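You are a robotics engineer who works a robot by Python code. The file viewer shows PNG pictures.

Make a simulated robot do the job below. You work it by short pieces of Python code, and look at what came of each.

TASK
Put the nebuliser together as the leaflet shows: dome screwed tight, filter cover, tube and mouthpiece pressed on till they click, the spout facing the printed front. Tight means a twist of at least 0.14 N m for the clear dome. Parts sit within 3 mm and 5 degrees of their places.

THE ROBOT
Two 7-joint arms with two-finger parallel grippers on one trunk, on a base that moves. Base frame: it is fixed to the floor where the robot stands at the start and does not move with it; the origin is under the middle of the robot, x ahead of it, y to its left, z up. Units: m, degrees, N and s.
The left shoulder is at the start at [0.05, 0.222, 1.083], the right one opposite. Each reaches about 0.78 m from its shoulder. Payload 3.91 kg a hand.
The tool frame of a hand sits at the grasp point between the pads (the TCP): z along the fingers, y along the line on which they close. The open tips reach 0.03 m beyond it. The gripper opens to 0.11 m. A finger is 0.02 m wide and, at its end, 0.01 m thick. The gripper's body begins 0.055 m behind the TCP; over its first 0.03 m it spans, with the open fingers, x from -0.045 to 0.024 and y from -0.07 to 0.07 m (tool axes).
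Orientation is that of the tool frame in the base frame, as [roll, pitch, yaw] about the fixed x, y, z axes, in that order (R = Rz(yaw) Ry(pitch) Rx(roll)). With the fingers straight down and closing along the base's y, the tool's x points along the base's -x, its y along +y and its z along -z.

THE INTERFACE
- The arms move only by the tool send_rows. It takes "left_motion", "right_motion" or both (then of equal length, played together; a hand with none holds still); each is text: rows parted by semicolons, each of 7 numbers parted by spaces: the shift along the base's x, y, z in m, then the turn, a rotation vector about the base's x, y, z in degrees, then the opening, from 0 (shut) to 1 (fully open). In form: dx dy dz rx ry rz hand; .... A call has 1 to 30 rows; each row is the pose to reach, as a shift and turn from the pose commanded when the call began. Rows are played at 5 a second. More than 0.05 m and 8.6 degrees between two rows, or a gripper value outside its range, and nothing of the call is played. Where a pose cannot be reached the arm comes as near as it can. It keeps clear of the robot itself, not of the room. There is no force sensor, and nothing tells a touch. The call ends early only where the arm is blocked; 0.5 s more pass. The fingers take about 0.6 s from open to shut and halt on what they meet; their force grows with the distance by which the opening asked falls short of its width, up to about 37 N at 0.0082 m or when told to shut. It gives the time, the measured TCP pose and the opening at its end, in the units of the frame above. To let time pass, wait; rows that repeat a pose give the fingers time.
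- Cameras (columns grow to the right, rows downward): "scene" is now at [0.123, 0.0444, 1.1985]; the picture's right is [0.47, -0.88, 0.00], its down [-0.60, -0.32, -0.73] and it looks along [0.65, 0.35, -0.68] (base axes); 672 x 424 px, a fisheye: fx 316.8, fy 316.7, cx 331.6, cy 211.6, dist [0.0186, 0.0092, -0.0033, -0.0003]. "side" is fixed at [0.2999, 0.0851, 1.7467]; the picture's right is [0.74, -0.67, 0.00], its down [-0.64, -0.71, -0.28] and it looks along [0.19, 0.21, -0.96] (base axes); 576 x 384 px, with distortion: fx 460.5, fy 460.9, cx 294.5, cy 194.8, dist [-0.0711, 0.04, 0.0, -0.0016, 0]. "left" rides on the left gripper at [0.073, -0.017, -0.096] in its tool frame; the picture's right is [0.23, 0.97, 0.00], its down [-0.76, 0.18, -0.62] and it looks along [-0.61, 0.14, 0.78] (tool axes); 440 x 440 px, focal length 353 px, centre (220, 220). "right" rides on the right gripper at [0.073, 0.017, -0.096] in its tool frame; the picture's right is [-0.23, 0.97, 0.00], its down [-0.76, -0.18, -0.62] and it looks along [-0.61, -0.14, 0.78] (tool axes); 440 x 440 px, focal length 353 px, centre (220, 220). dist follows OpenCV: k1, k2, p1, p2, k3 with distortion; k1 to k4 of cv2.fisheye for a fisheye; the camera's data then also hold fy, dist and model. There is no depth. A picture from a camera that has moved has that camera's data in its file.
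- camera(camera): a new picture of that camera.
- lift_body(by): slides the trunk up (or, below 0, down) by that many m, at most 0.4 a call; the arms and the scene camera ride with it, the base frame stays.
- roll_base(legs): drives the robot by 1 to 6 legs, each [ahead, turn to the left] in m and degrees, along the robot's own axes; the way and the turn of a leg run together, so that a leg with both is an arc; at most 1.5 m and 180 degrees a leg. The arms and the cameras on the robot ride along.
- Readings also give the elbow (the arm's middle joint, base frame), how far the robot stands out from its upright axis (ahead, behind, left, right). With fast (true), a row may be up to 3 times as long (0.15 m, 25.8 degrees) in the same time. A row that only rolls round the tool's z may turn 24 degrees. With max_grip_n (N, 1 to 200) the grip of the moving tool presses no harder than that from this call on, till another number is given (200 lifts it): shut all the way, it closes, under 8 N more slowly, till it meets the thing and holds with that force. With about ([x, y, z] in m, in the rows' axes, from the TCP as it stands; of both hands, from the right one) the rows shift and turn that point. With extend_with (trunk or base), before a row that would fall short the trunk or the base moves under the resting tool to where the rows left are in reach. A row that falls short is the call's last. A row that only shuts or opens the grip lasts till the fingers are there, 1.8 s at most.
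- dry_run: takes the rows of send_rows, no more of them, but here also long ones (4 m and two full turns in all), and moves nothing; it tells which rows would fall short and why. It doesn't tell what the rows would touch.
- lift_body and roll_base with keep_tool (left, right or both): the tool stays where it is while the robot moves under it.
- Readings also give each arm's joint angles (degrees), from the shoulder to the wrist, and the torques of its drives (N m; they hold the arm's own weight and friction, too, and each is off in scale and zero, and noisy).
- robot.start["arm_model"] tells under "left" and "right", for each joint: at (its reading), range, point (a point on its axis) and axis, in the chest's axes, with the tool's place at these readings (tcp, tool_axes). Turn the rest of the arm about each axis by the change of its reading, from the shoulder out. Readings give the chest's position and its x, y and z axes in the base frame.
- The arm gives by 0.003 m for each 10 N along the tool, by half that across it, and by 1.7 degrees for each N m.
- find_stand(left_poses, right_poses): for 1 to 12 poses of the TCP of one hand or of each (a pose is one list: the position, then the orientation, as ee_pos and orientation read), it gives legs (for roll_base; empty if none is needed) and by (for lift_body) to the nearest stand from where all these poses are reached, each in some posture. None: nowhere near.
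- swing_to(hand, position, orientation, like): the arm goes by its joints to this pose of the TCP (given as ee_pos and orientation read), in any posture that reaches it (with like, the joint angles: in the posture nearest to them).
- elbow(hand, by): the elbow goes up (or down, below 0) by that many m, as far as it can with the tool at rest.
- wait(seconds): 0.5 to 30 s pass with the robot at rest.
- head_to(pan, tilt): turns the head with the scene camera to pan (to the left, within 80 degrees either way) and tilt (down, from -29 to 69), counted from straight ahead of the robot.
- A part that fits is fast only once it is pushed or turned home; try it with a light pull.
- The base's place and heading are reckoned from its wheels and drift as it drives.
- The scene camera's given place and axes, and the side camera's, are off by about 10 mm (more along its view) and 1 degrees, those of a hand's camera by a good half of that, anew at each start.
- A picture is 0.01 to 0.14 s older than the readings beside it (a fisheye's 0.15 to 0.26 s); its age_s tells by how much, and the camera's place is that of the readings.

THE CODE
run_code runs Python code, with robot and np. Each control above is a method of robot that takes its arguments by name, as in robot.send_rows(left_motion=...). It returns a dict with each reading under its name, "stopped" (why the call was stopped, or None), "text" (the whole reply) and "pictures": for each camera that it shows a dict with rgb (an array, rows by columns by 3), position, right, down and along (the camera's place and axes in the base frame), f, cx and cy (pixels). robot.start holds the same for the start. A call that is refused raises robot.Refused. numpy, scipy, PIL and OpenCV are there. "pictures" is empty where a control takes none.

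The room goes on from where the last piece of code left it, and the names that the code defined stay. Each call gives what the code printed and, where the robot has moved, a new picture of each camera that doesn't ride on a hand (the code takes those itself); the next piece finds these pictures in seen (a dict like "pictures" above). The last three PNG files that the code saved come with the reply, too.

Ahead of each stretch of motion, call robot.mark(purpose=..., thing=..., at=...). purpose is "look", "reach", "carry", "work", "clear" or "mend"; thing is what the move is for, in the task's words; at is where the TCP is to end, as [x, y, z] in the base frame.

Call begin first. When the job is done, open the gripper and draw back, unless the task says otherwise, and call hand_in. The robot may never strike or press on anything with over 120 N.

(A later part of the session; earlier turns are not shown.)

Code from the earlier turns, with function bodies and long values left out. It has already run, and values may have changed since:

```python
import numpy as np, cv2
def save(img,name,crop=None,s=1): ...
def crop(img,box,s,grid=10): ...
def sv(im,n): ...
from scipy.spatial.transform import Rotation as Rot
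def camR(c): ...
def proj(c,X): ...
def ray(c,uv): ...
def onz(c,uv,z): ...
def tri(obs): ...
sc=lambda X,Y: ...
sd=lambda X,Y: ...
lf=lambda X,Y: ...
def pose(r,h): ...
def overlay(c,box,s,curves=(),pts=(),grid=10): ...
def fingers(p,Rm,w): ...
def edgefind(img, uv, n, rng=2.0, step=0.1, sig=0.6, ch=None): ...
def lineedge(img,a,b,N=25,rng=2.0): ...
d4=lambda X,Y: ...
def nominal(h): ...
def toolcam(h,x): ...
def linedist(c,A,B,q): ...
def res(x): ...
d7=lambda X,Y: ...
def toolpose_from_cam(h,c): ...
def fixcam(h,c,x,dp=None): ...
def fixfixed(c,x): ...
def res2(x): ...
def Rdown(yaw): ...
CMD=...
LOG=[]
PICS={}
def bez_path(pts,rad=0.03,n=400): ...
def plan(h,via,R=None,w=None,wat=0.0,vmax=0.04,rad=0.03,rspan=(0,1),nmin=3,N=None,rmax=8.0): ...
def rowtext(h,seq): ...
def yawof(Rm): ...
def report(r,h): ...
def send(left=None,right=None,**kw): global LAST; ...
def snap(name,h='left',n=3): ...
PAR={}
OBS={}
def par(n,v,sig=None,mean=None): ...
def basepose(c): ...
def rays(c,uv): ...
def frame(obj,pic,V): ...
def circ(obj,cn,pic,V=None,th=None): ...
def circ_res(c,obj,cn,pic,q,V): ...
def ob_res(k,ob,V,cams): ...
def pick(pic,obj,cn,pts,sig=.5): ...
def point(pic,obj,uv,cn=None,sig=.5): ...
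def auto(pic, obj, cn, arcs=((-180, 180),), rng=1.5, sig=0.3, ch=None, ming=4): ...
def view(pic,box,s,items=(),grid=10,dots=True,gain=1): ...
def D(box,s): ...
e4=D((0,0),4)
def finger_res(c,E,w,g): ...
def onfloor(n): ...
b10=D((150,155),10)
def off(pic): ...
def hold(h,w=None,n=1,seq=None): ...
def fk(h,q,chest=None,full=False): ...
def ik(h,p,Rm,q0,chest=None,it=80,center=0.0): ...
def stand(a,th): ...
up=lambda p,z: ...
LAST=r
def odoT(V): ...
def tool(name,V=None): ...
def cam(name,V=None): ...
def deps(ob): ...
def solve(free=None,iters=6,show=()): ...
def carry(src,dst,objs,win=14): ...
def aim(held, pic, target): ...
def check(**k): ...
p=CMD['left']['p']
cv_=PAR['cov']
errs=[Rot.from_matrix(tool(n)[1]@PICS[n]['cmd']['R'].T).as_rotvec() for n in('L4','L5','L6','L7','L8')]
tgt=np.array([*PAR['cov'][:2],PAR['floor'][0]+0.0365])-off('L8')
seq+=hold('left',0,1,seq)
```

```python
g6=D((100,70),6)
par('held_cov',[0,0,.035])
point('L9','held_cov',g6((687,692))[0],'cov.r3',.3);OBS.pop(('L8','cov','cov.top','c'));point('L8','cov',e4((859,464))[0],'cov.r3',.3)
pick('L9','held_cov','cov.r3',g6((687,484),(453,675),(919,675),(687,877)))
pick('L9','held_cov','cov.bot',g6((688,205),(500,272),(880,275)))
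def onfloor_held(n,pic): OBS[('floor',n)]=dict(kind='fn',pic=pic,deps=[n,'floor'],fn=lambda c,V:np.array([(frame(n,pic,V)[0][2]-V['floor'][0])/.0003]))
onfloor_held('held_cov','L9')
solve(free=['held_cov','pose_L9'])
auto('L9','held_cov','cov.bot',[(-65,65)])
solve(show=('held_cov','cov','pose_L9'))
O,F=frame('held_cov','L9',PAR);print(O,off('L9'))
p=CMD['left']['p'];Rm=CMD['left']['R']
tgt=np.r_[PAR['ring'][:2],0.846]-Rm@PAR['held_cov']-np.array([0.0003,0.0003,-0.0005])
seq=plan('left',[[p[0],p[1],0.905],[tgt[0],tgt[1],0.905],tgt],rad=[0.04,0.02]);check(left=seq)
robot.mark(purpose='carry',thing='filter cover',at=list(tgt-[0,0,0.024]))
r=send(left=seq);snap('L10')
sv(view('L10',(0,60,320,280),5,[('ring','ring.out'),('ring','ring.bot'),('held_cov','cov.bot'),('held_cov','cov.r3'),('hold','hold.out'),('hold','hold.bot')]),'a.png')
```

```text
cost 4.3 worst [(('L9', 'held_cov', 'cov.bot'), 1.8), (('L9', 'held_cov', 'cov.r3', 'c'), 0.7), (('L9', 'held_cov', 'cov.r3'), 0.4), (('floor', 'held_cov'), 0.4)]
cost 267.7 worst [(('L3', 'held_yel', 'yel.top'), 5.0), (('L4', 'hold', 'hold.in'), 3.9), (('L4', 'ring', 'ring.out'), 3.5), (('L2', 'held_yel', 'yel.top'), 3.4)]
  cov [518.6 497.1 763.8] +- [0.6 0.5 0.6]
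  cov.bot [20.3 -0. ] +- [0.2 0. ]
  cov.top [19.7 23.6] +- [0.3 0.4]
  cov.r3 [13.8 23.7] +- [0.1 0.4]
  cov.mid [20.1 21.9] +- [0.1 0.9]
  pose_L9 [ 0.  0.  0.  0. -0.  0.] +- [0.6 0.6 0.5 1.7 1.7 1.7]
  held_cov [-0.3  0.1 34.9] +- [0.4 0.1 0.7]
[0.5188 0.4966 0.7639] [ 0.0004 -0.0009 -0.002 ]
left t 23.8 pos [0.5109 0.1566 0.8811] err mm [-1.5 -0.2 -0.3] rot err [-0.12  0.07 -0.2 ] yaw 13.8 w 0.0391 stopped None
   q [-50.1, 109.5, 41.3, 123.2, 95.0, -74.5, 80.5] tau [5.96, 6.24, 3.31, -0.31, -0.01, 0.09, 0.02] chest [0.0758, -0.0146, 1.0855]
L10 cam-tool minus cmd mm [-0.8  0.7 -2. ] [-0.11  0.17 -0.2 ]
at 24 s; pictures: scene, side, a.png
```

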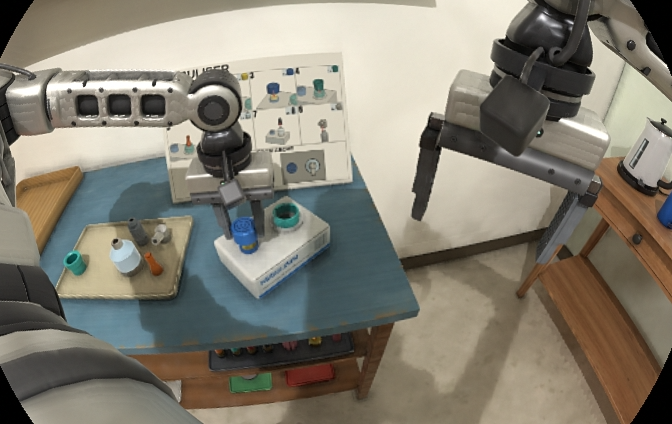

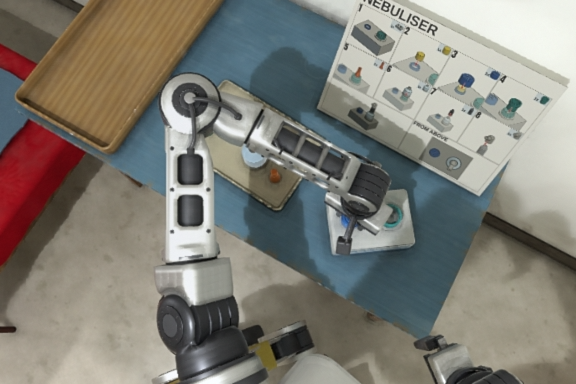

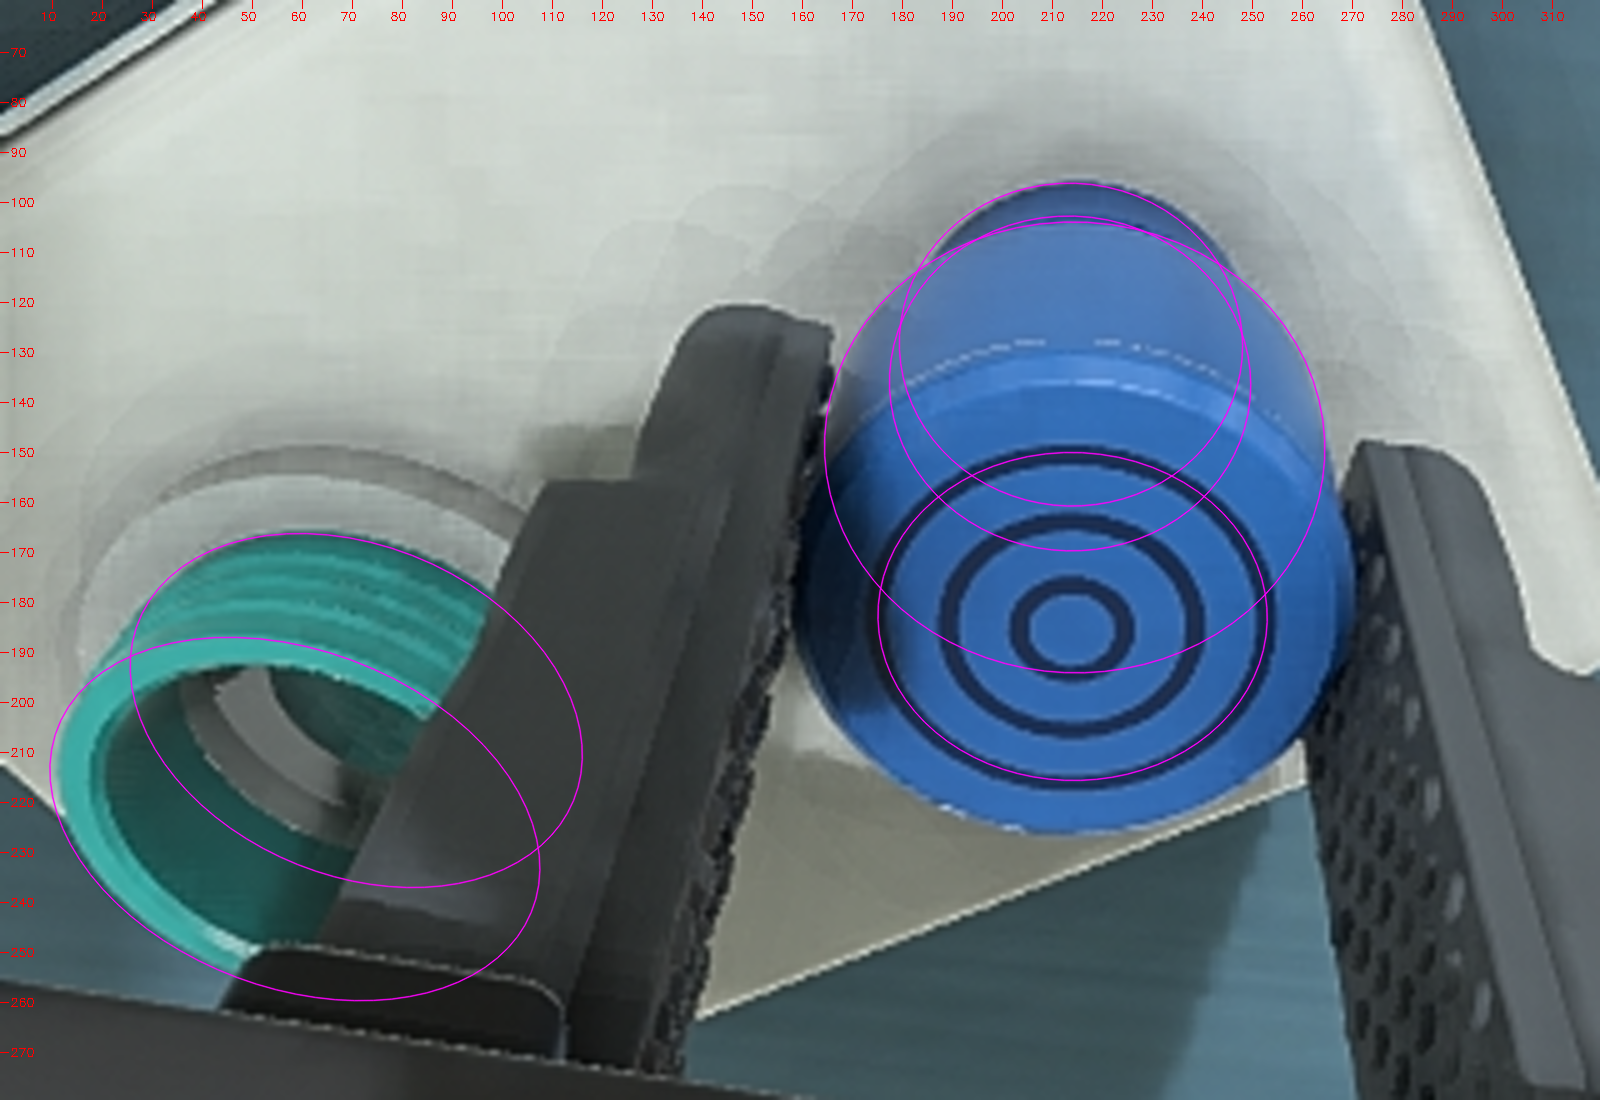

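```python
k5=D((0,60),5)
auto('L10','ring','ring.bot',[(-50,54)],rng=2);auto('L10','hold','hold.out',[(-170,20)],rng=2.5);auto('L10','hold','hold.bot',[(-50,20)],rng=2);auto('L10','hold','hold.fl',[(-60,10)],rng=2);auto('L10','hold','hold.flb',[(-35,10)],rng=2)
par('held_cov2',np.r_[PAR['held_cov'],0,0],[.002,.002,.0003,.03,.005])
point('L10','held_cov2',k5((1072,631))[0],'cov.r3',.3);pick('L10','held_cov2','cov.r3',k5((1072,455),(877,620),(1266,620),(1072,783)))
auto('L10','held_cov2','cov.bot',[(-65,65)])
solve(show=('held_cov','pose_L10','ring '))
O,F=frame('held_cov2','L10',PAR);print('ring minus cover',(PAR['ring']-O)*1e3,'axis',F[:,2],off('L10'))
sv(view('L10',(0,80,320,280),5,[('ring','ring.bot'),('held_cov2','cov.bot'),('held_cov2','cov.r3'),('hold','hold.out'),('hold','hold.bot')]),'a.png')
def tau(n=6,h='left'):
    return None
print([k for k in dir(robot) if not k.startswith('_')])
```

```text
few edges L10 hold hold.fl
few edges L10 hold hold.flb
cost 307.3 worst [(('L10', 'hold', 'hold.out'), 9.9), (('L3', 'held_yel', 'yel.top'), 5.0), (('L4', 'hold', 'hold.in'), 3.9), (('L4', 'ring', 'ring.out'), 3.5)]
  held_cov [-0.3  0.1 35.2] +- [0.3 0.1 0.5]
  pose_L10 [ 0.5 -0.4 -0.3 -0.5  0.2  2. ] +- [0.3 0.3 0.4 1.6 1.6 1.5]
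  held_cov2 [-0.3  0.1 34.9  0.9  1.3] +- [0.2 0.1 0.3 6.1 4.4]
ring minus cover [  0.6266   0.5665 -15.3922] axis [0.0038 0.002  1.    ] [-0.0007 -0.0002 -0.0014]
['Refused', 'start']
at 24 s; pictures: a.png
```

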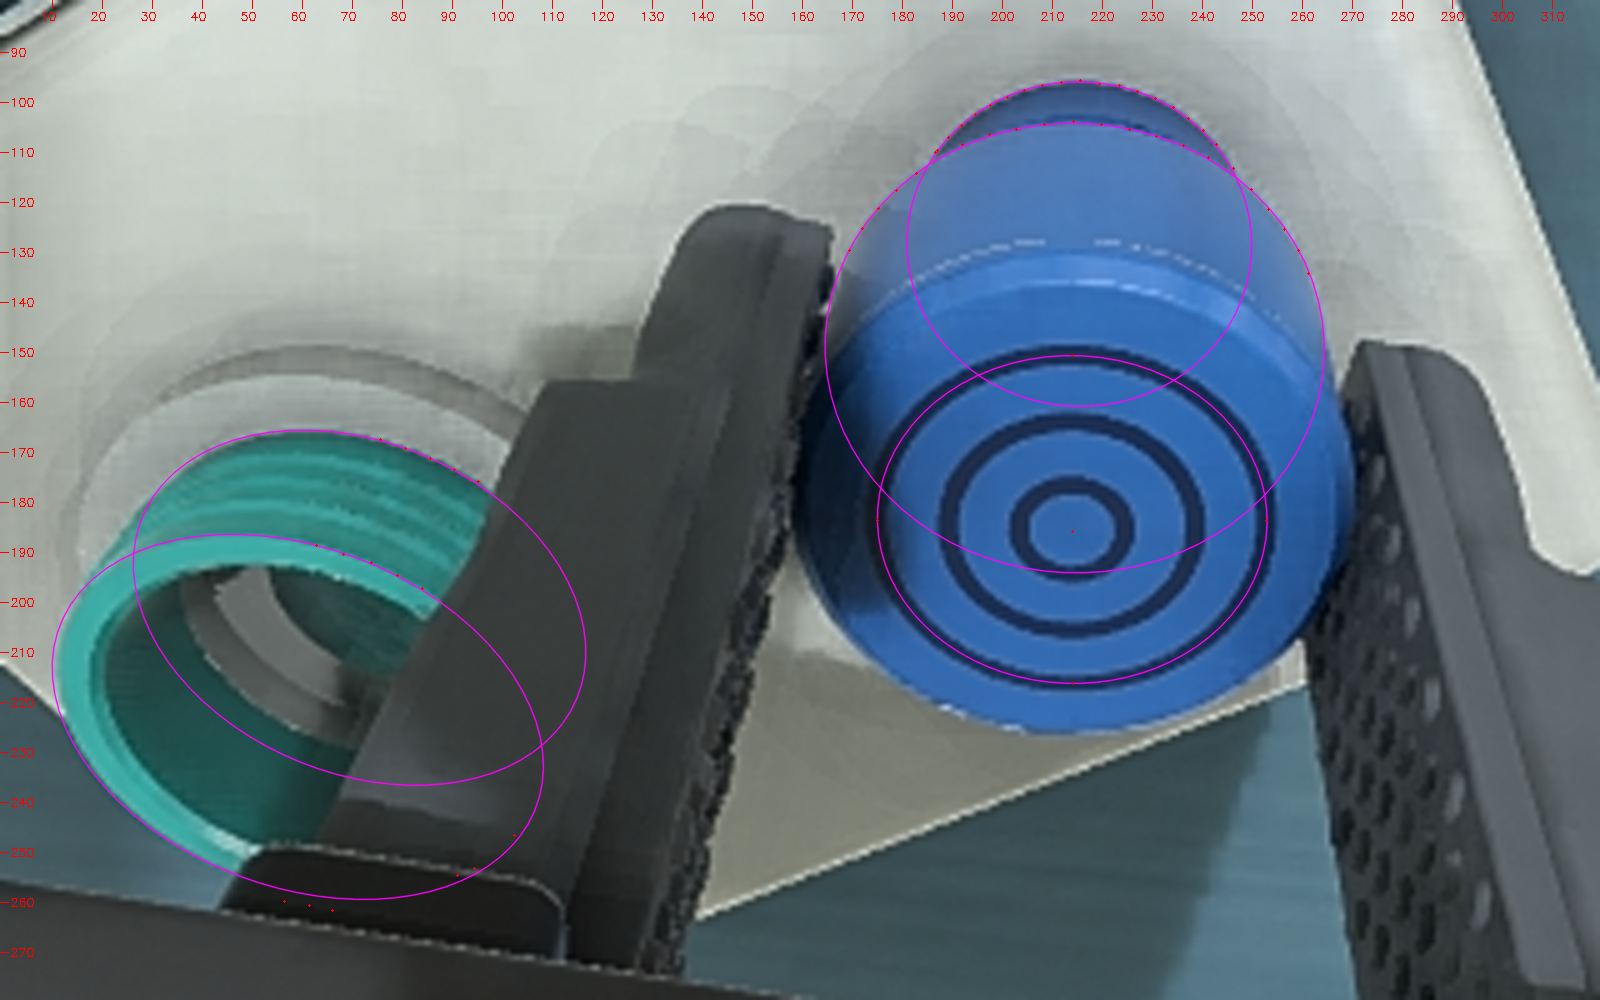

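```python
auto('L10','hold','hold.out',[(-10,150)],rng=2);auto('L10','hold','hold.bot',[(-10,55)],rng=2);auto('L10','hold','hold.fl',[(0,70)],rng=2);auto('L10','hold','hold.flb',[(0,45)],rng=2)
solve(show=('held_cov','pose_L10'))
O,F=frame('held_cov2','L10',PAR);print('ring minus cover',(PAR['ring']-O)*1e3,'axis',F[:,2],off('L10'))
tgt=aim('held_cov2','L10',PAR['ring']+[0,0,-0.0065])
seq=plan('left',[tgt+[0,0,0.017],tgt],rad=0.003,vmax=0.006)
robot.mark(purpose='carry',thing='filter cover',at=list(tgt))
r=send(left=seq);snap('L11')
sv(view('L11',(0,80,320,280),5,[('ring','ring.bot'),('held_cov2','cov.bot'),('held_cov2','cov.r3'),('hold','hold.out'),('hold','hold.bot')]),'a.png')
```

```text
cost 294.7 worst [(('L10', 'hold', 'hold.out'), 5.6), (('L3', 'held_yel', 'yel.top'), 5.0), (('L4', 'hold', 'hold.in'), 3.9), (('L4', 'ring', 'ring.out'), 3.5)]
  held_cov [-0.3  0.1 35.2] +- [0.3 0.1 0.5]
  pose_L10 [ 0.4 -0.5 -0.1 -0.4 -0.2  0.5] +- [0.3 0.3 0.3 1.6 1.6 1.3]
  held_cov2 [-0.3  0.1 34.9  0.6  1.3] +- [0.2 0.1 0.3 6.1 4.4]
ring minus cover [  0.9201   0.7912 -16.1306] axis [0.0033 0.0022 1.    ] [-0.0007 -0.0003 -0.0012]
left t 25.5 pos [0.5139 0.1579 0.8586] err mm [ 0.5  0.3 -0.2] rot err [-0.19  0.36 -0.3 ] yaw 13.7 w 0.0391 stopped None
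   q [-49.3, 112.0, 35.2, 122.4, 94.1, -68.9, 80.4] tau [6.0, 7.18, 3.41, -1.09, -0.32, 0.07, 0.12] chest [0.0757, -0.0133, 1.0838]
L11 cam-tool minus cmd mm [-0.5 -0.7 -0.6] [-0.05  0.19 -0.21]
at 26 s; pictures: scene, side, a.png
```

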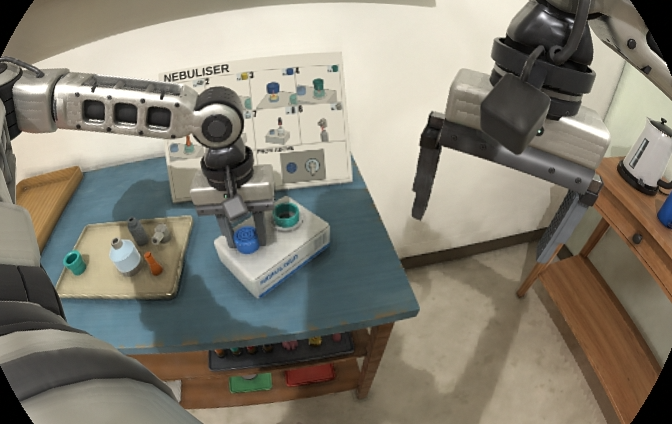

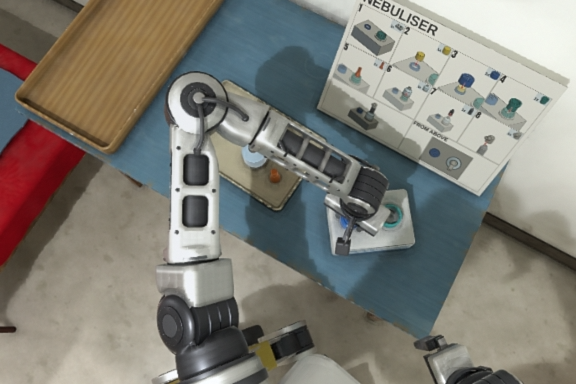

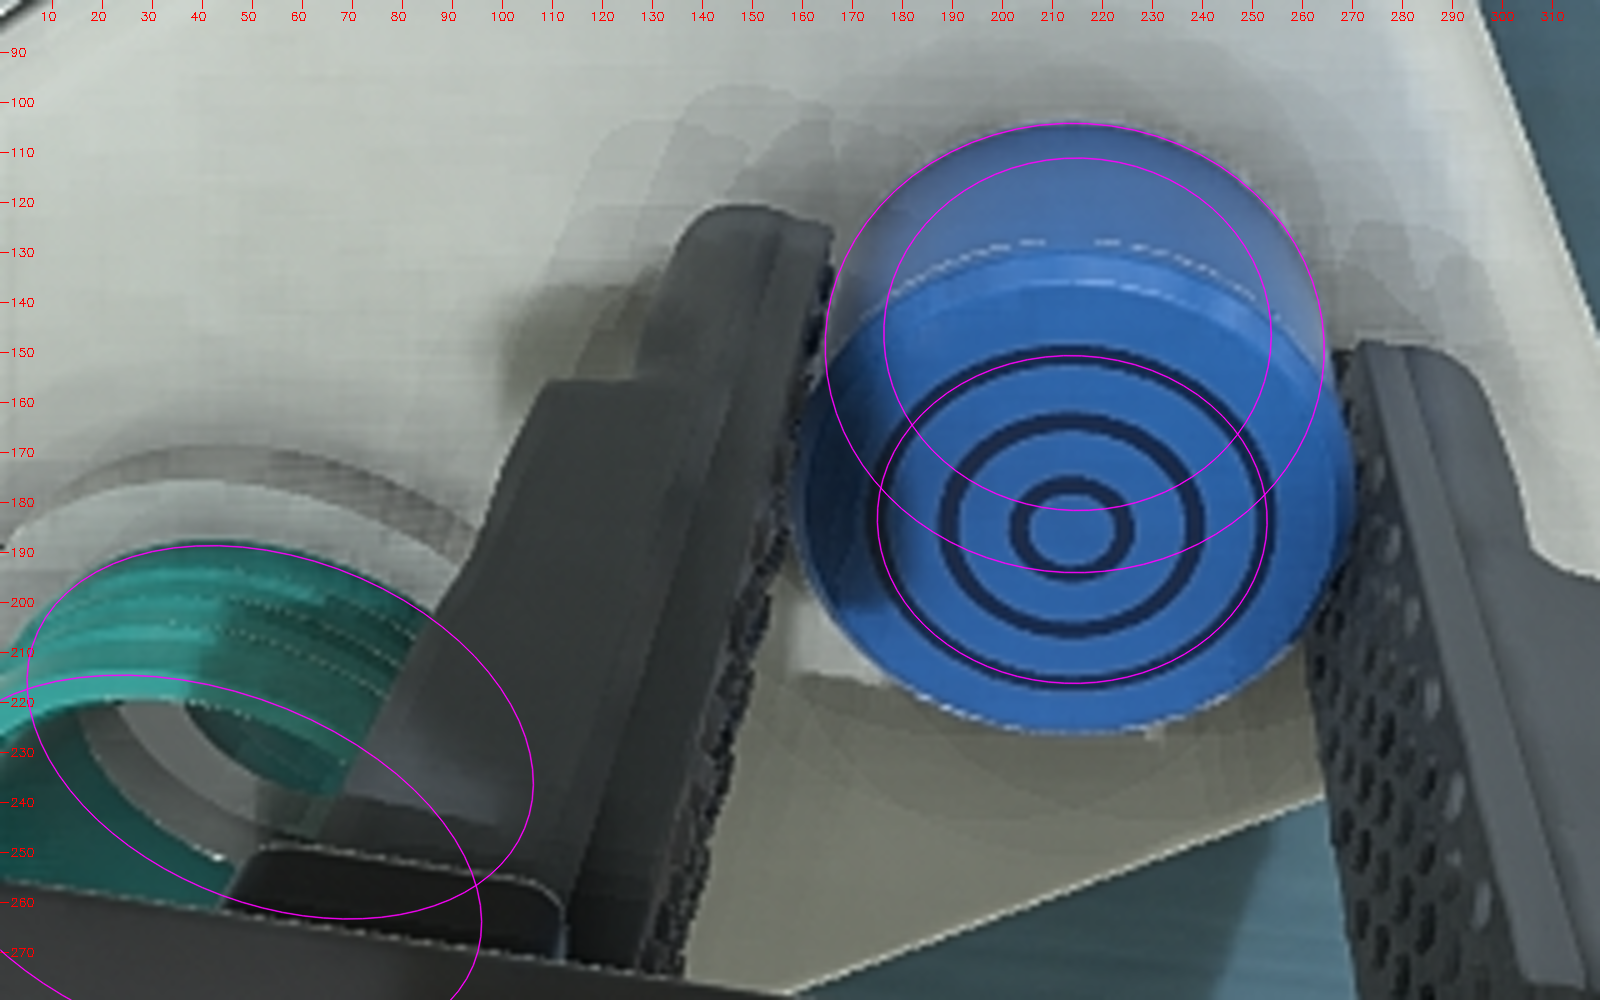

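```python
def wrench(r,ref,h='left'):
    # force on the tool (base axes) from torque change against a free reading at nearly the same pose
    P_,R_,pts,ax=fk(h,r[h+'_joint angles'],[0,0,0],True);C=np.array(r['chest axes']).T
    J=np.vstack([np.cross(ax,P_-pts).T,ax.T]);d=np.array(r[h+'_joint torques'])-np.array(ref[h+'_joint torques'])
    w=1/np.array([.5,.5,.25,.25,.06,.06,.05]);A=J.T*w[:,None]
    A=np.vstack([A,np.diag([0,0,0,1/.15,1/.15,1/.3])]);f=np.linalg.lstsq(A,np.r_[-d*w,np.zeros(6)],rcond=None)[0]
    return np.round(C@f[:3],1),np.round(C@f[3:],2)
refring=LOG[5][0];print(refring['left_joint torques'],wrench(LAST,refring))
def locate(pic,items,rng=2.5):
    for k in range(2):
        for obj,cn,arcs in items: auto(pic,obj,cn,arcs,rng=rng if k==0 else 1.2)
        solve(free=['pose_'+pic])
    print(pic,'tool',tool(pic)[0],'minus cmd',np.round(off(pic)*1e3,1))
HI=[('hold','hold.bot',[(-10,50)]),('hold','hold.fl',[(-10,50)]),('hold','hold.flb',[(-10,40)]),('hold','hold.in',[(-5,50)])]
locate('L11',HI)
p=CMD['left']['p'];tgt=p+[0,0,-0.008]
robot.mark(purpose='work',thing='filter cover',at=list(tgt))
r=send(left=plan('left',[tgt],N=4));print(wrench(r,refring));snap('L12');locate('L12',HI)
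sv(view('L12',(0,80,320,280),5,[('ring','ring.bot'),('held_cov2','cov.bot'),('held_cov2','cov.r3'),('hold','hold.out'),('hold','hold.bot')]),'a.png')
```

```text
[5.66, 6.66, 3.2, -0.28, 0.06, 0.07, 0.08] (array([-2.1, -0.6, -0.2]), array([-0.05, -0.  , -0.04]))
cost 13.3 worst [(('L11', 'hold', 'hold.in'), 2.8), (('L11', 'hold', 'hold.flb'), 1.5), (('L11', 'hold', 'hold.fl'), 1.1), (('L11', 'hold', 'hold.bot'), 0.8)]
cost 13.2 worst [(('L11', 'hold', 'hold.in'), 2.8), (('L11', 'hold', 'hold.flb'), 1.3), (('L11', 'hold', 'hold.fl'), 1.2), (('L11', 'hold', 'hold.bot'), 0.8)]
L11 tool [0.5131 0.1576 0.8594] minus cmd [-0.3 -0.   0.6]
left t 26.6 pos [0.5132 0.157  0.8565] err mm [-0.2 -0.6  5.7] rot err [-0.02  0.1  -0.3 ] yaw 13.7 w 0.0391 stopped None
   q [-49.8, 112.3, 35.0, 122.4, 93.6, -68.3, 80.7] tau [2.95, 6.81, 1.39, -0.9, -0.42, 0.74, 0.01] chest [0.0752, -0.0143, 1.0845]
(array([-3.8,  2.4, 11.7]), array([-0.03, -0.02,  0.07]))
L12 cam-tool minus cmd mm [-0.7 -1.3  7. ] [-0.04 -0.03 -0.24]
cost 20.3 worst [(('L12', 'hold', 'hold.flb'), 8.2), (('L12', 'hold', 'hold.bot'), 4.9), (('L12', 'hold', 'hold.fl'), 2.1), (('L12', 'hold', 'hold.in'), 1.1)]
cost 13.2 worst [(('L12', 'hold', 'hold.fl'), 2.6), (('L12', 'hold', 'hold.in'), 1.7), (('L12', 'hold', 'hold.flb'), 0.9), (('L12', 'hold', 'hold.bot'), 0.8)]
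L12 tool [0.5121 0.1574 0.8573] minus cmd [-1.3 -0.2  6.6]
at 27 s; pictures: scene, side, a.png
```

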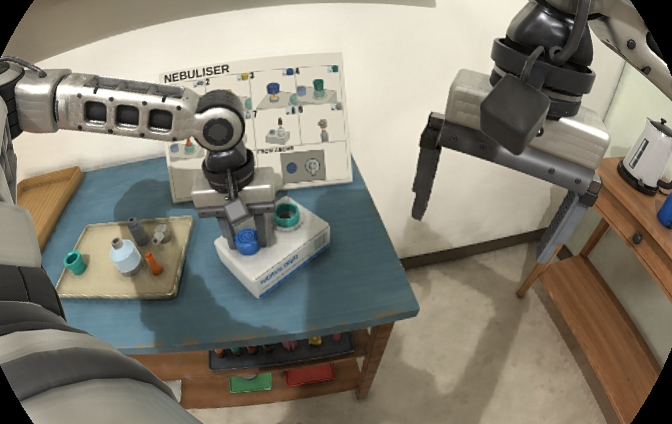

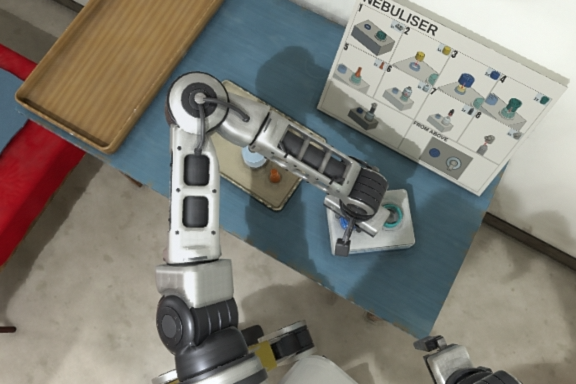

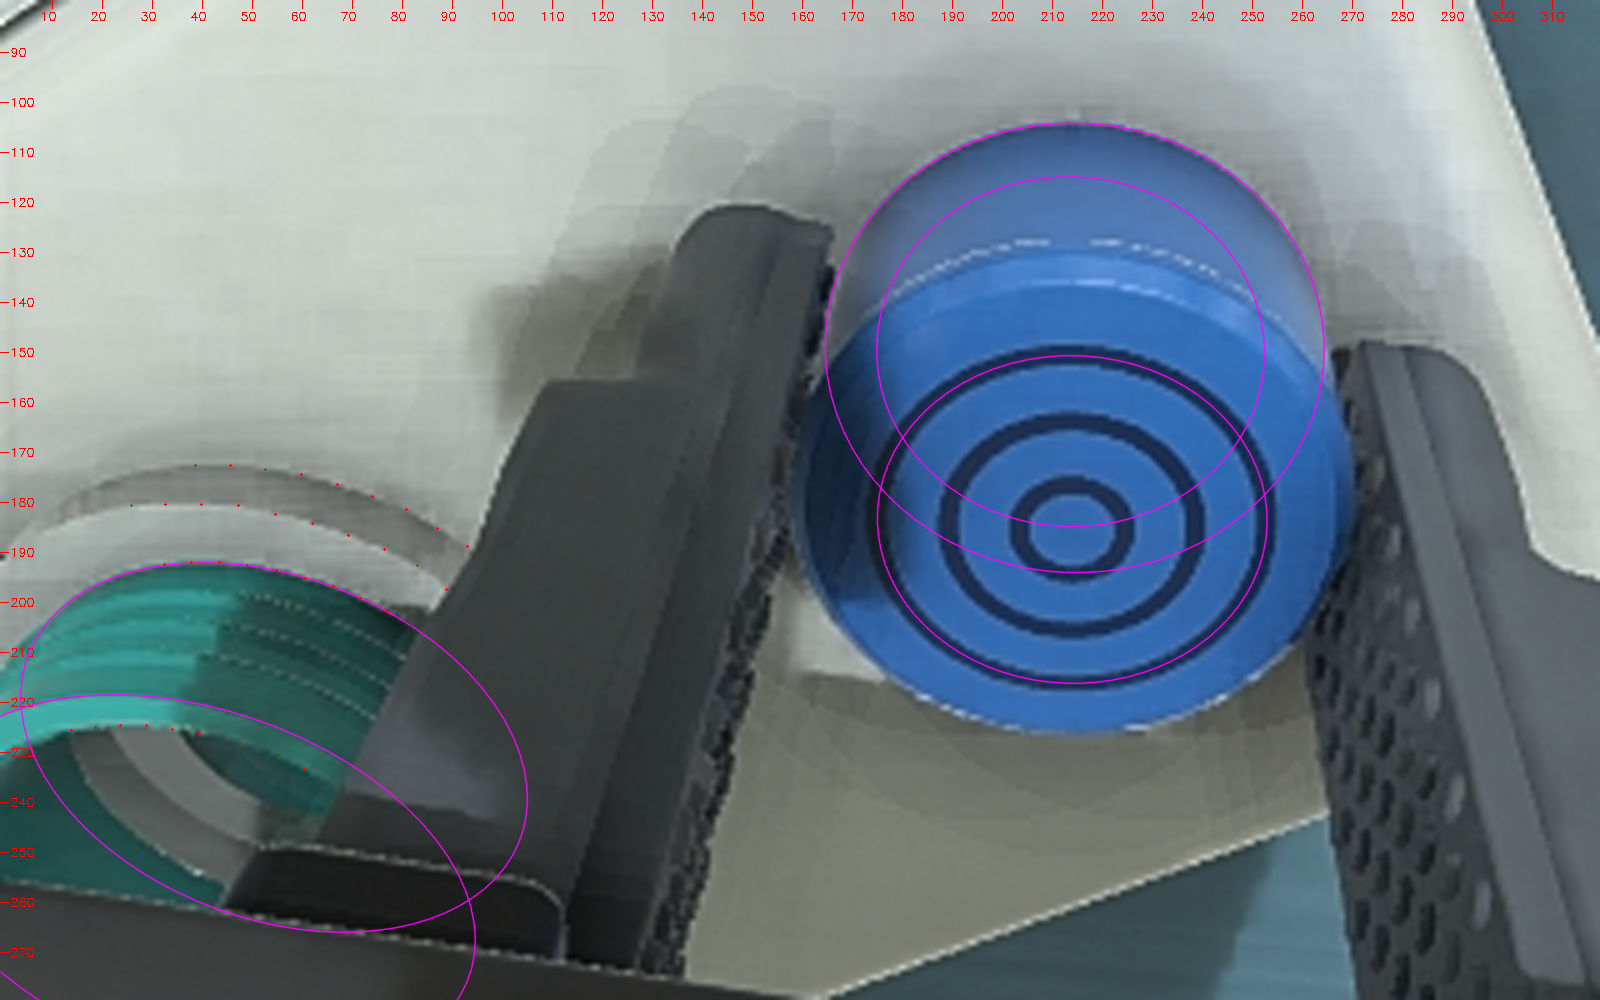

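```python
p=CMD['left']['p'];tgt=p+[-0.0007,0,-0.007]
robot.mark(purpose='work',thing='filter cover',at=list(tgt))
r=send(left=plan('left',[tgt],N=3));print(wrench(r,refring));snap('L13');locate('L13',HI)
def flow(a,b,pts,win=12):
    A=cv2.cvtColor(PICS[a]['rgb'],cv2.COLOR_RGB2GRAY);B=cv2.cvtColor(PICS[b]['rgb'],cv2.COLOR_RGB2GRAY);q=np.array(pts,np.float32)
    q2,st,err=cv2.calcOpticalFlowPyrLK(A,B,q.reshape(-1,1,2),None,winSize=(2*win+1,)*2,maxLevel=2);return np.round(q2.reshape(-1,2)-q,2)
fp=[(214,185),(30,185),(30,230),(20,90),(310,140)]
print(flow('L11','L12',fp),flow('L12','L13',fp))
sv(view('L13',(0,80,320,280),5,[('ring','ring.bot'),('held_cov2','cov.bot'),('held_cov2','cov.r3'),('hold','hold.out'),('hold','hold.bot')]),'a.png')
```

```text
left t 27.7 pos [0.5131 0.157  0.8565] err mm [ 0.4 -0.6 12.7] rot err [ 0.07 -0.29 -0.1 ] yaw 13.9 w 0.0391 stopped None
   q [-48.9, 113.4, 33.1, 122.4, 93.6, -66.9, 81.1] tau [0.12, 5.38, -0.85, 0.74, 0.02, 1.32, 0.08] chest [0.0747, -0.0137, 1.0862]
(array([-1.9,  5.9, 22.8]), array([0.  , 0.13, 0.01]))
L13 cam-tool minus cmd mm [-0.5 -0.2 12.5] [ 0.05 -0.18 -0.16]
cost 14.9 worst [(('L13', 'hold', 'hold.in'), 2.2), (('L13', 'hold', 'hold.fl'), 1.8), (('L13', 'hold', 'hold.flb'), 1.5), (('L13', 'hold', 'hold.bot'), 1.4)]
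cost 13.3 worst [(('L13', 'hold', 'hold.fl'), 2.2), (('L13', 'hold', 'hold.in'), 2.1), (('L13', 'hold', 'hold.flb'), 1.2), (('L13', 'hold', 'hold.bot'), 1.1)]
L13 tool [0.5119 0.1572 0.8572] minus cmd [-0.7 -0.4 13.4]
[[  0.03   0.04]
 [ -0.11   4.28]
 [ -0.71   5.48]
 [-37.9   21.14]
 [  1.33   4.41]] [[  0.1    0.23]
 [ -2.26  -0.04]
 [ -0.13  -0.21]
 [  2.67  -1.9 ]
 [ -8.21 -22.22]]
at 28 s; pictures: scene, side, a.png
```

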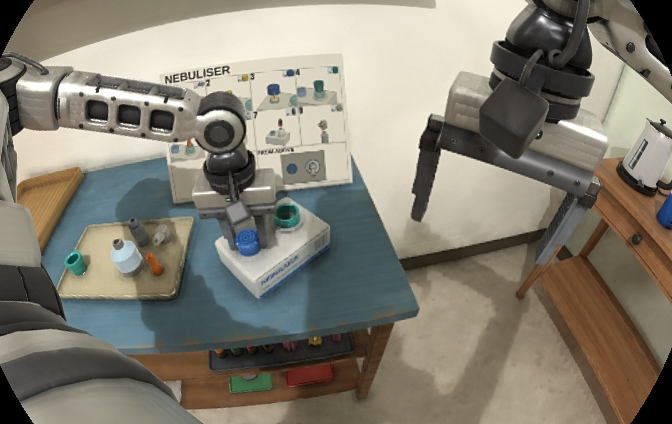

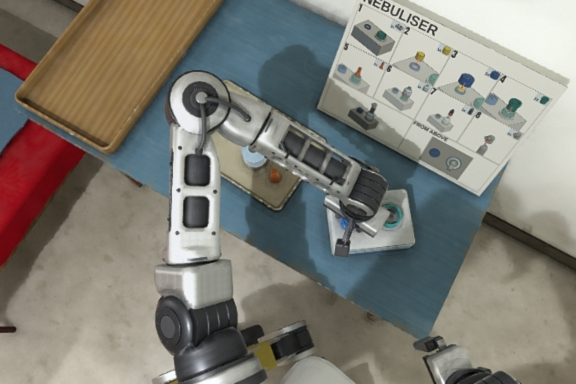

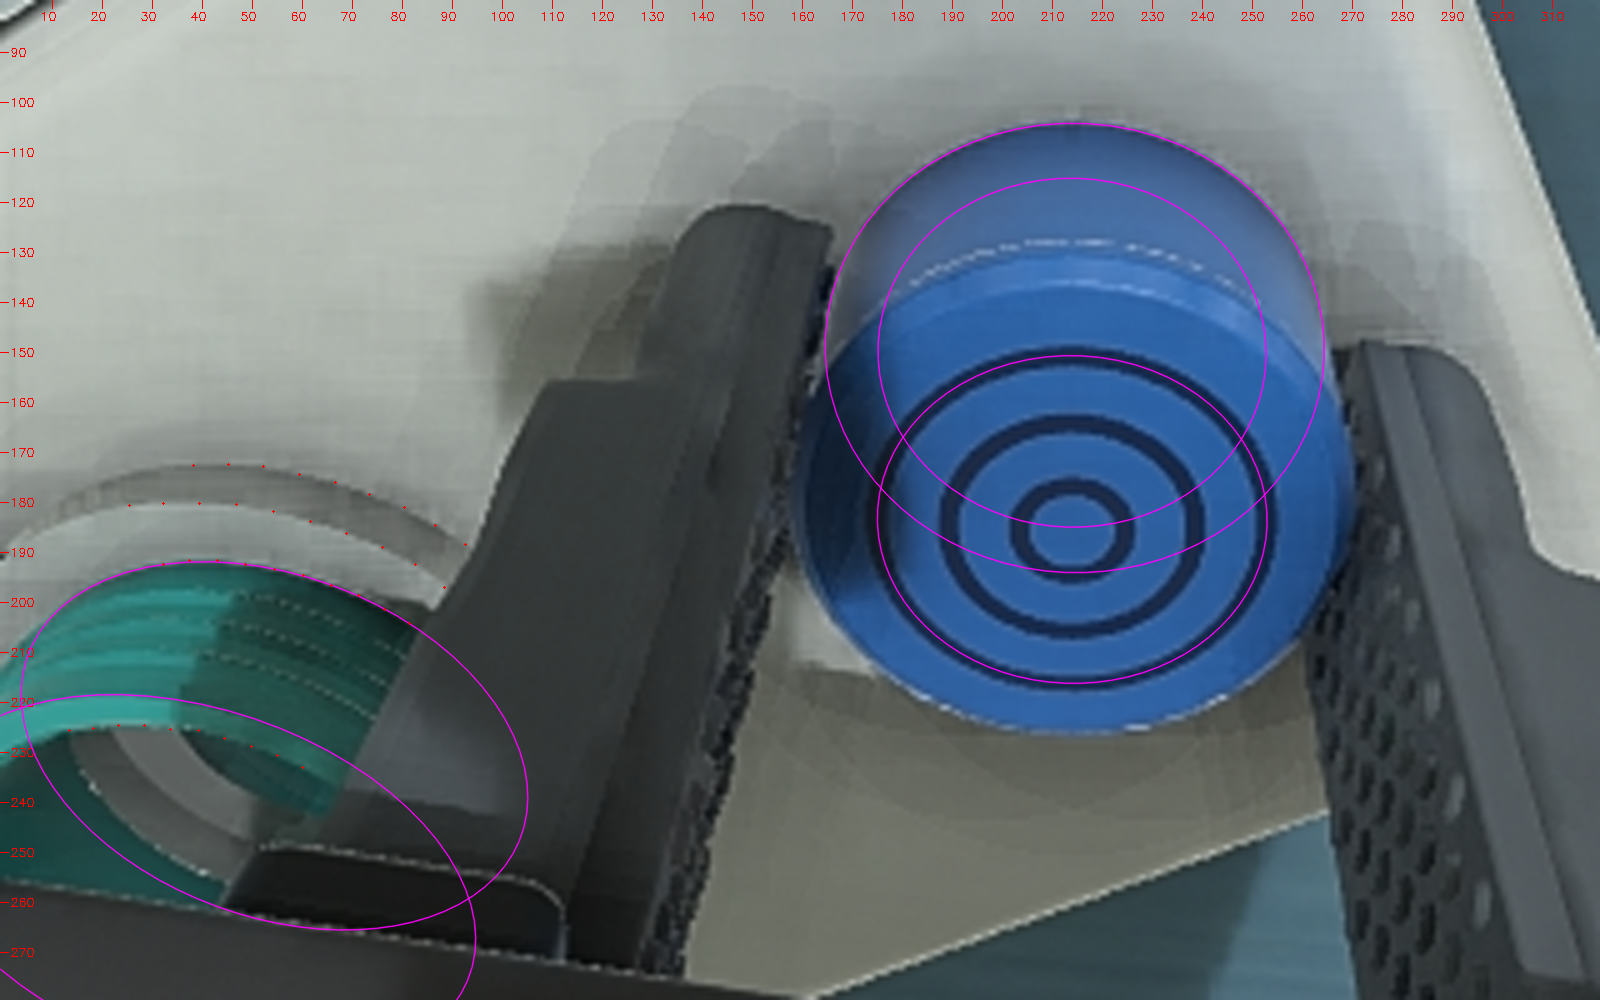

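```python
p=CMD['left']['p'];tgt=np.array([p[0],p[1],0.8607])
robot.mark(purpose='work',thing='filter cover',at=list(tgt))
r=send(left=plan('left',[tgt],N=4));print(wrench(r,refring));snap('L14');locate('L14',HI)
print(flow('L13','L14',[(214,185),(30,230),(45,205)]))
sv(view('L14',(0,80,320,280),5,[('ring','ring.bot'),('held_cov2','cov.bot'),('held_cov2','cov.r3'),('hold','hold.out'),('hold','hold.bot')]),'a.png')
```

```text
left t 29.0 pos [0.5134 0.1589 0.8603] err mm [ 0.7  1.3 -0.4] rot err [-0.22  0.05 -0.3 ] yaw 13.7 w 0.0391 stopped None
   q [-47.5, 112.7, 32.9, 122.6, 94.4, -67.8, 80.5] tau [5.6, 7.53, 2.73, -0.59, 0.05, 0.14, -0.02] chest [0.0765, -0.0125, 1.0858]
(array([-0.8,  0.3,  1.6]), array([ 0.01, -0.12,  0.09]))
L14 cam-tool minus cmd mm [-0.1  1.8  0.6] [-0.11  0.06 -0.16]
cost 14.6 worst [(('L14', 'hold', 'hold.in'), 2.2), (('L14', 'hold', 'hold.bot'), 1.2), (('L14', 'hold', 'hold.flb'), 1.0), (('L14', 'hold', 'hold.fl'), 0.9)]
cost 17.3 worst [(('L14', 'hold', 'hold.in'), 2.5), (('L14', 'hold', 'hold.flb'), 1.3), (('L14', 'hold', 'hold.bot'), 0.9), (('L14', 'hold', 'hold.fl'), 0.7)]
L14 tool [0.5128 0.1578 0.8619] minus cmd [0.2 0.2 1.2]
[[-0.06 -0.01]
 [ 2.5  -9.2 ]
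 [ 6.26 -7.14]]
at 29 s; pictures: scene, side, a.png
```

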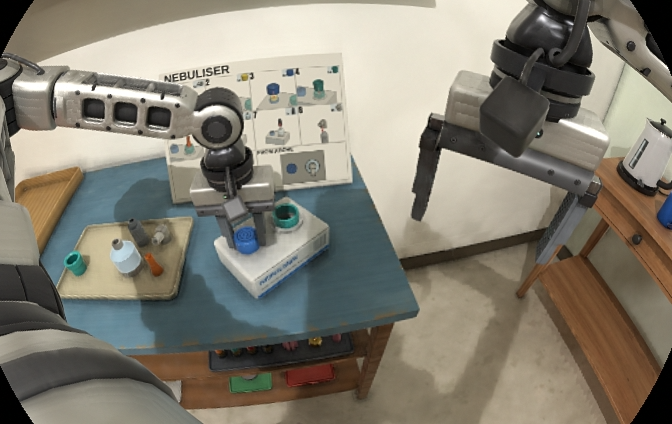

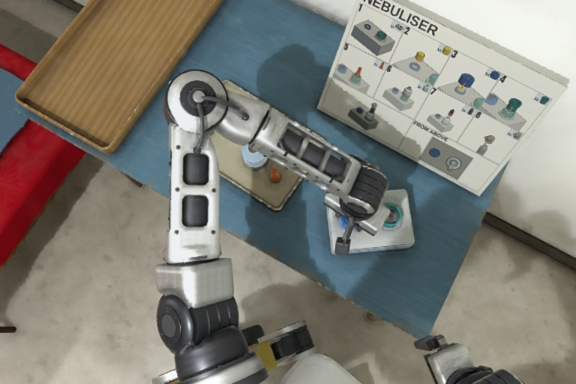

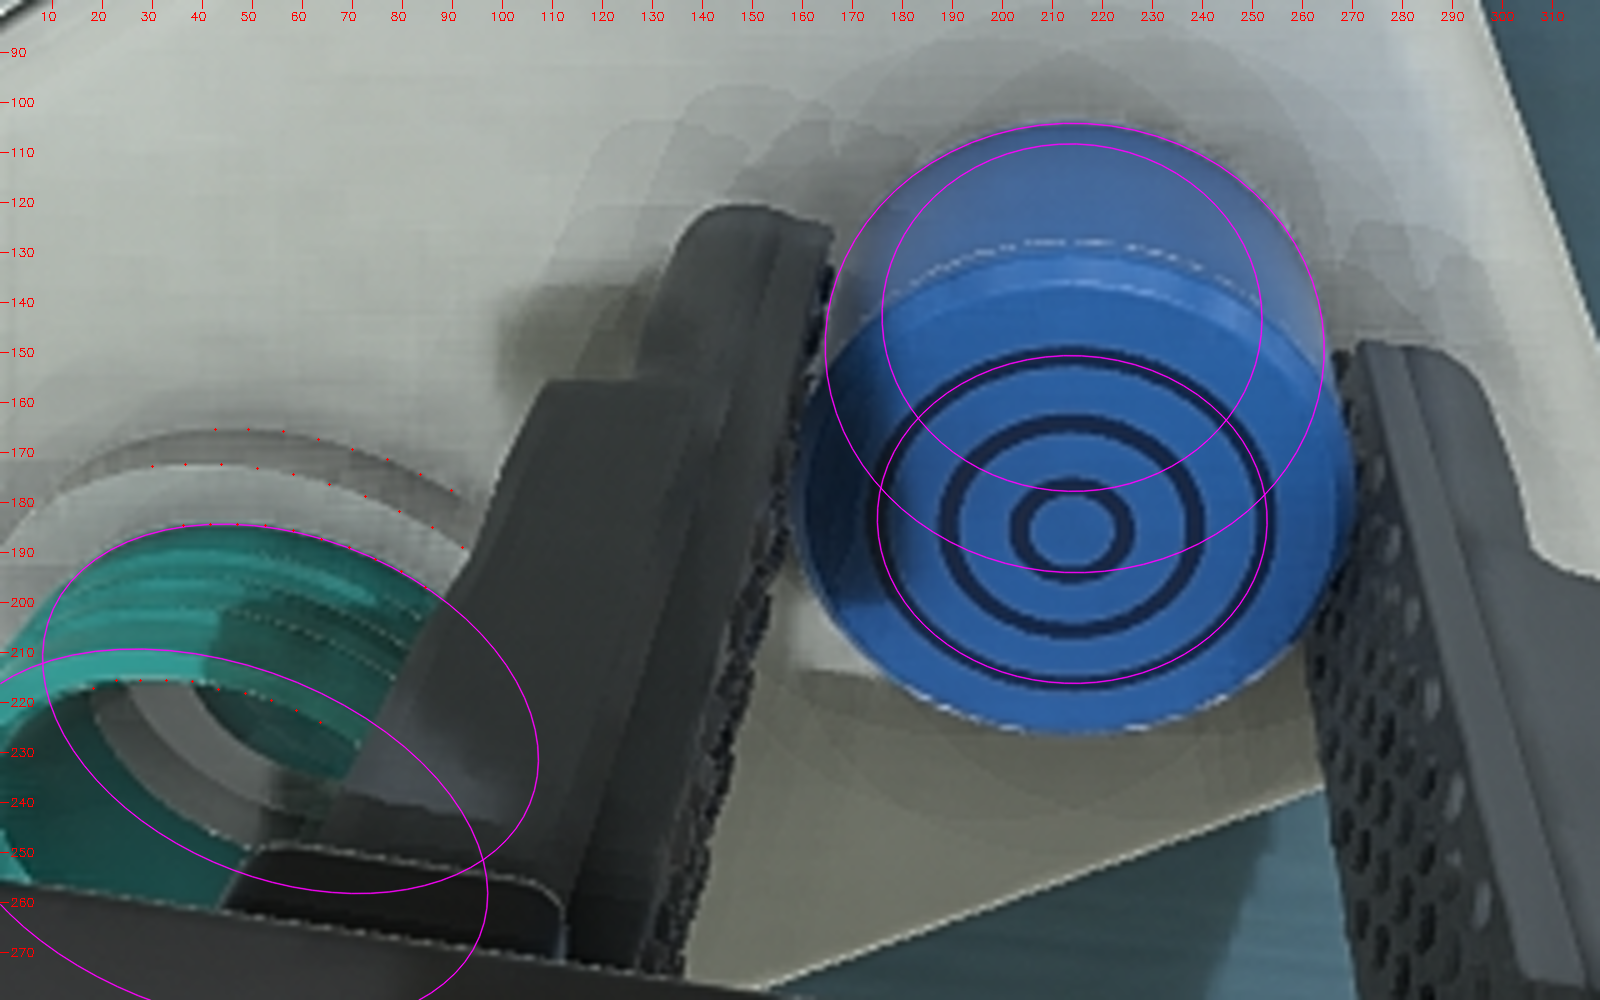

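```python
p=CMD['left']['p'];top=np.array([0.5122,0.1575,0.878])
robot.mark(purpose='mend',thing='filter cover',at=list(top))
r=send(left=plan('left',[top],N=3));print(wrench(r,refring));snap('L15');free15=r
locate('L15',[('ring','ring.bot',[(-40,40)]),('hold','hold.out',[(0,120)]),('hold','hold.bot',[(0,50)]),('hold','hold.fl',[(0,60)]),('hold','hold.in',[(0,60)])])
O,F=frame('held_cov2','L15',PAR);print('ring minus cover',(PAR['ring']-O)*1e3)
robot.mark(purpose='work',thing='filter cover',at=[0.5122,0.1575,0.857])
r=send(left=plan('left',[[0.5122,0.1575,0.8555]],N=5));print(wrench(r,refring));snap('L16');locate('L16',HI)
print(flow('L13','L16',[(214,185),(30,230),(45,205)]))
```

```text
left t 29.9 pos [0.5126 0.1574 0.8775] err mm [ 0.4 -0.1 -0.5] rot err [-0.22  0.05 -0.3 ] yaw 13.7 w 0.0391 stopped None
   q [-45.0, 112.4, 33.6, 122.9, 96.4, -70.2, 80.0] tau [5.64, 7.57, 3.0, -0.53, 0.13, 0.05, -0.01] chest [0.0764, -0.0126, 1.0858]
(array([-0.3,  0. ,  0.2]), array([-0.  , -0.13,  0.08]))
L15 cam-tool minus cmd mm [-0.7  0.1 -1.8] [-0.07  0.08 -0.16]
cost 51.8 worst [(('L15', 'hold', 'hold.out'), 7.9), (('L15', 'ring', 'ring.bot'), 3.7), (('L15', 'hold', 'hold.in'), 1.7), (('L15', 'hold', 'hold.bot'), 1.3)]
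cost 39.3 worst [(('L15', 'ring', 'ring.bot'), 3.1), (('L15', 'hold', 'hold.out'), 2.3), (('L15', 'hold', 'hold.in'), 1.8), (('L15', 'hold', 'hold.fl'), 1.0)]
L15 tool [0.5122 0.1563 0.877 ] minus cmd [ 0.  -1.2 -1. ]
ring minus cover [  0.3282   1.1064 -13.0016]
left t 31.2 pos [0.5129 0.1579 0.8575] err mm [0.7 0.4 2. ] rot err [-0.12  0.07 -0.3 ] yaw 13.7 w 0.0391 stopped None
   q [-47.8, 113.1, 32.3, 122.5, 94.0, -66.9, 80.6] tau [4.96, 5.59, 1.84, -0.42, -0.18, 0.09, 0.07] chest [0.076, -0.0127, 1.086]
(array([-0.9, -0.8,  5.1]), array([0.06, 0.06, 0.01]))
L16 cam-tool minus cmd mm [0.1 0.1 1. ] [-0.09 -0.08 -0.31]
cost 14.2 worst [(('L16', 'hold', 'hold.in'), 10.4), (('L16', 'hold', 'hold.bot'), 1.3), (('L16', 'hold', 'hold.fl'), 0.9), (('L16', 'hold', 'hold.flb'), 0.8)]
cost 10.3 worst [(('L16', 'hold', 'hold.in'), 2.1), (('L16', 'hold', 'hold.flb'), 1.2), (('L16', 'hold', 'hold.fl'), 1.0), (('L16', 'hold', 'hold.bot'), 0.5)]
L16 tool [0.5127 0.1577 0.8581] minus cmd [0.5 0.2 2.6]
[[-0.04 -0.01]
 [ 0.28 -2.83]
 [ 3.17 -1.67]]
at 31 s; pictures: scene, side
```

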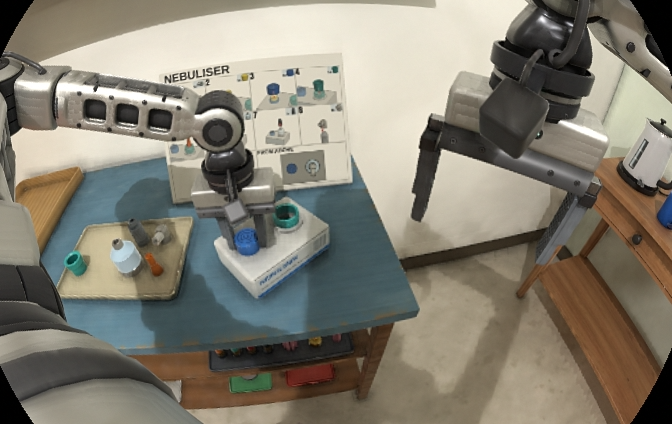

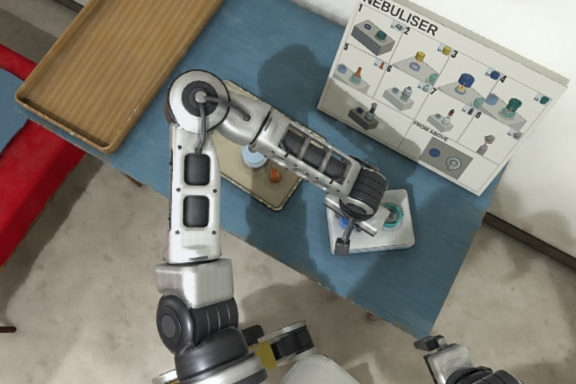

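```python
robot.mark(purpose='work',thing='filter cover',at=[0.512,0.1575,0.857])
r=send(left=plan('left',[[0.5117,0.1580,0.8375]],N=5));print(wrench(r,refring));snap('L17');locate('L17',HI)
print(flow('L13','L17',[(214,185),(30,230),(45,205)]))
sv(np.vstack([crop(PICS[n]['rgb'],(0,90,330,270),4) for n in('L13','L17')]),'a.png')
```

```text
left t 32.5 pos [0.5136 0.1588 0.8519] err mm [ 1.9  0.8 14.4] rot err [ 0.19 -0.36 -0.2 ] yaw 13.8 w 0.0397 stopped None
   q [-48.9, 113.8, 31.9, 122.3, 93.0, -65.6, 81.3] tau [-0.81, 3.41, -1.37, 1.0, 0.11, 1.81, -0.3] chest [0.0748, -0.0117, 1.0863]
(array([-2.6,  7.5, 27.6]), array([0.24, 0.01, 0.35]))
L17 cam-tool minus cmd mm [ 0.5  0.5 13.5] [ 0.18 -0.48 -0.19]
cost 25.1 worst [(('L17', 'hold', 'hold.in'), 8.3), (('L17', 'hold', 'hold.fl'), 8.0), (('L17', 'hold', 'hold.flb'), 1.2), (('L17', 'hold', 'hold.bot'), 1.0)]
cost 18.5 worst [(('L17', 'hold', 'hold.in'), 1.9), (('L17', 'hold', 'hold.bot'), 1.6), (('L17', 'hold', 'hold.flb'), 1.6), (('L17', 'hold', 'hold.fl'), 1.3)]
L17 tool [0.5123 0.1581 0.8529] minus cmd [ 0.6  0.1 15.4]
[[-0.1   7.73]
 [-3.66  5.87]
 [-3.22  4.48]]
at 33 s; pictures: scene, side, a.png
```

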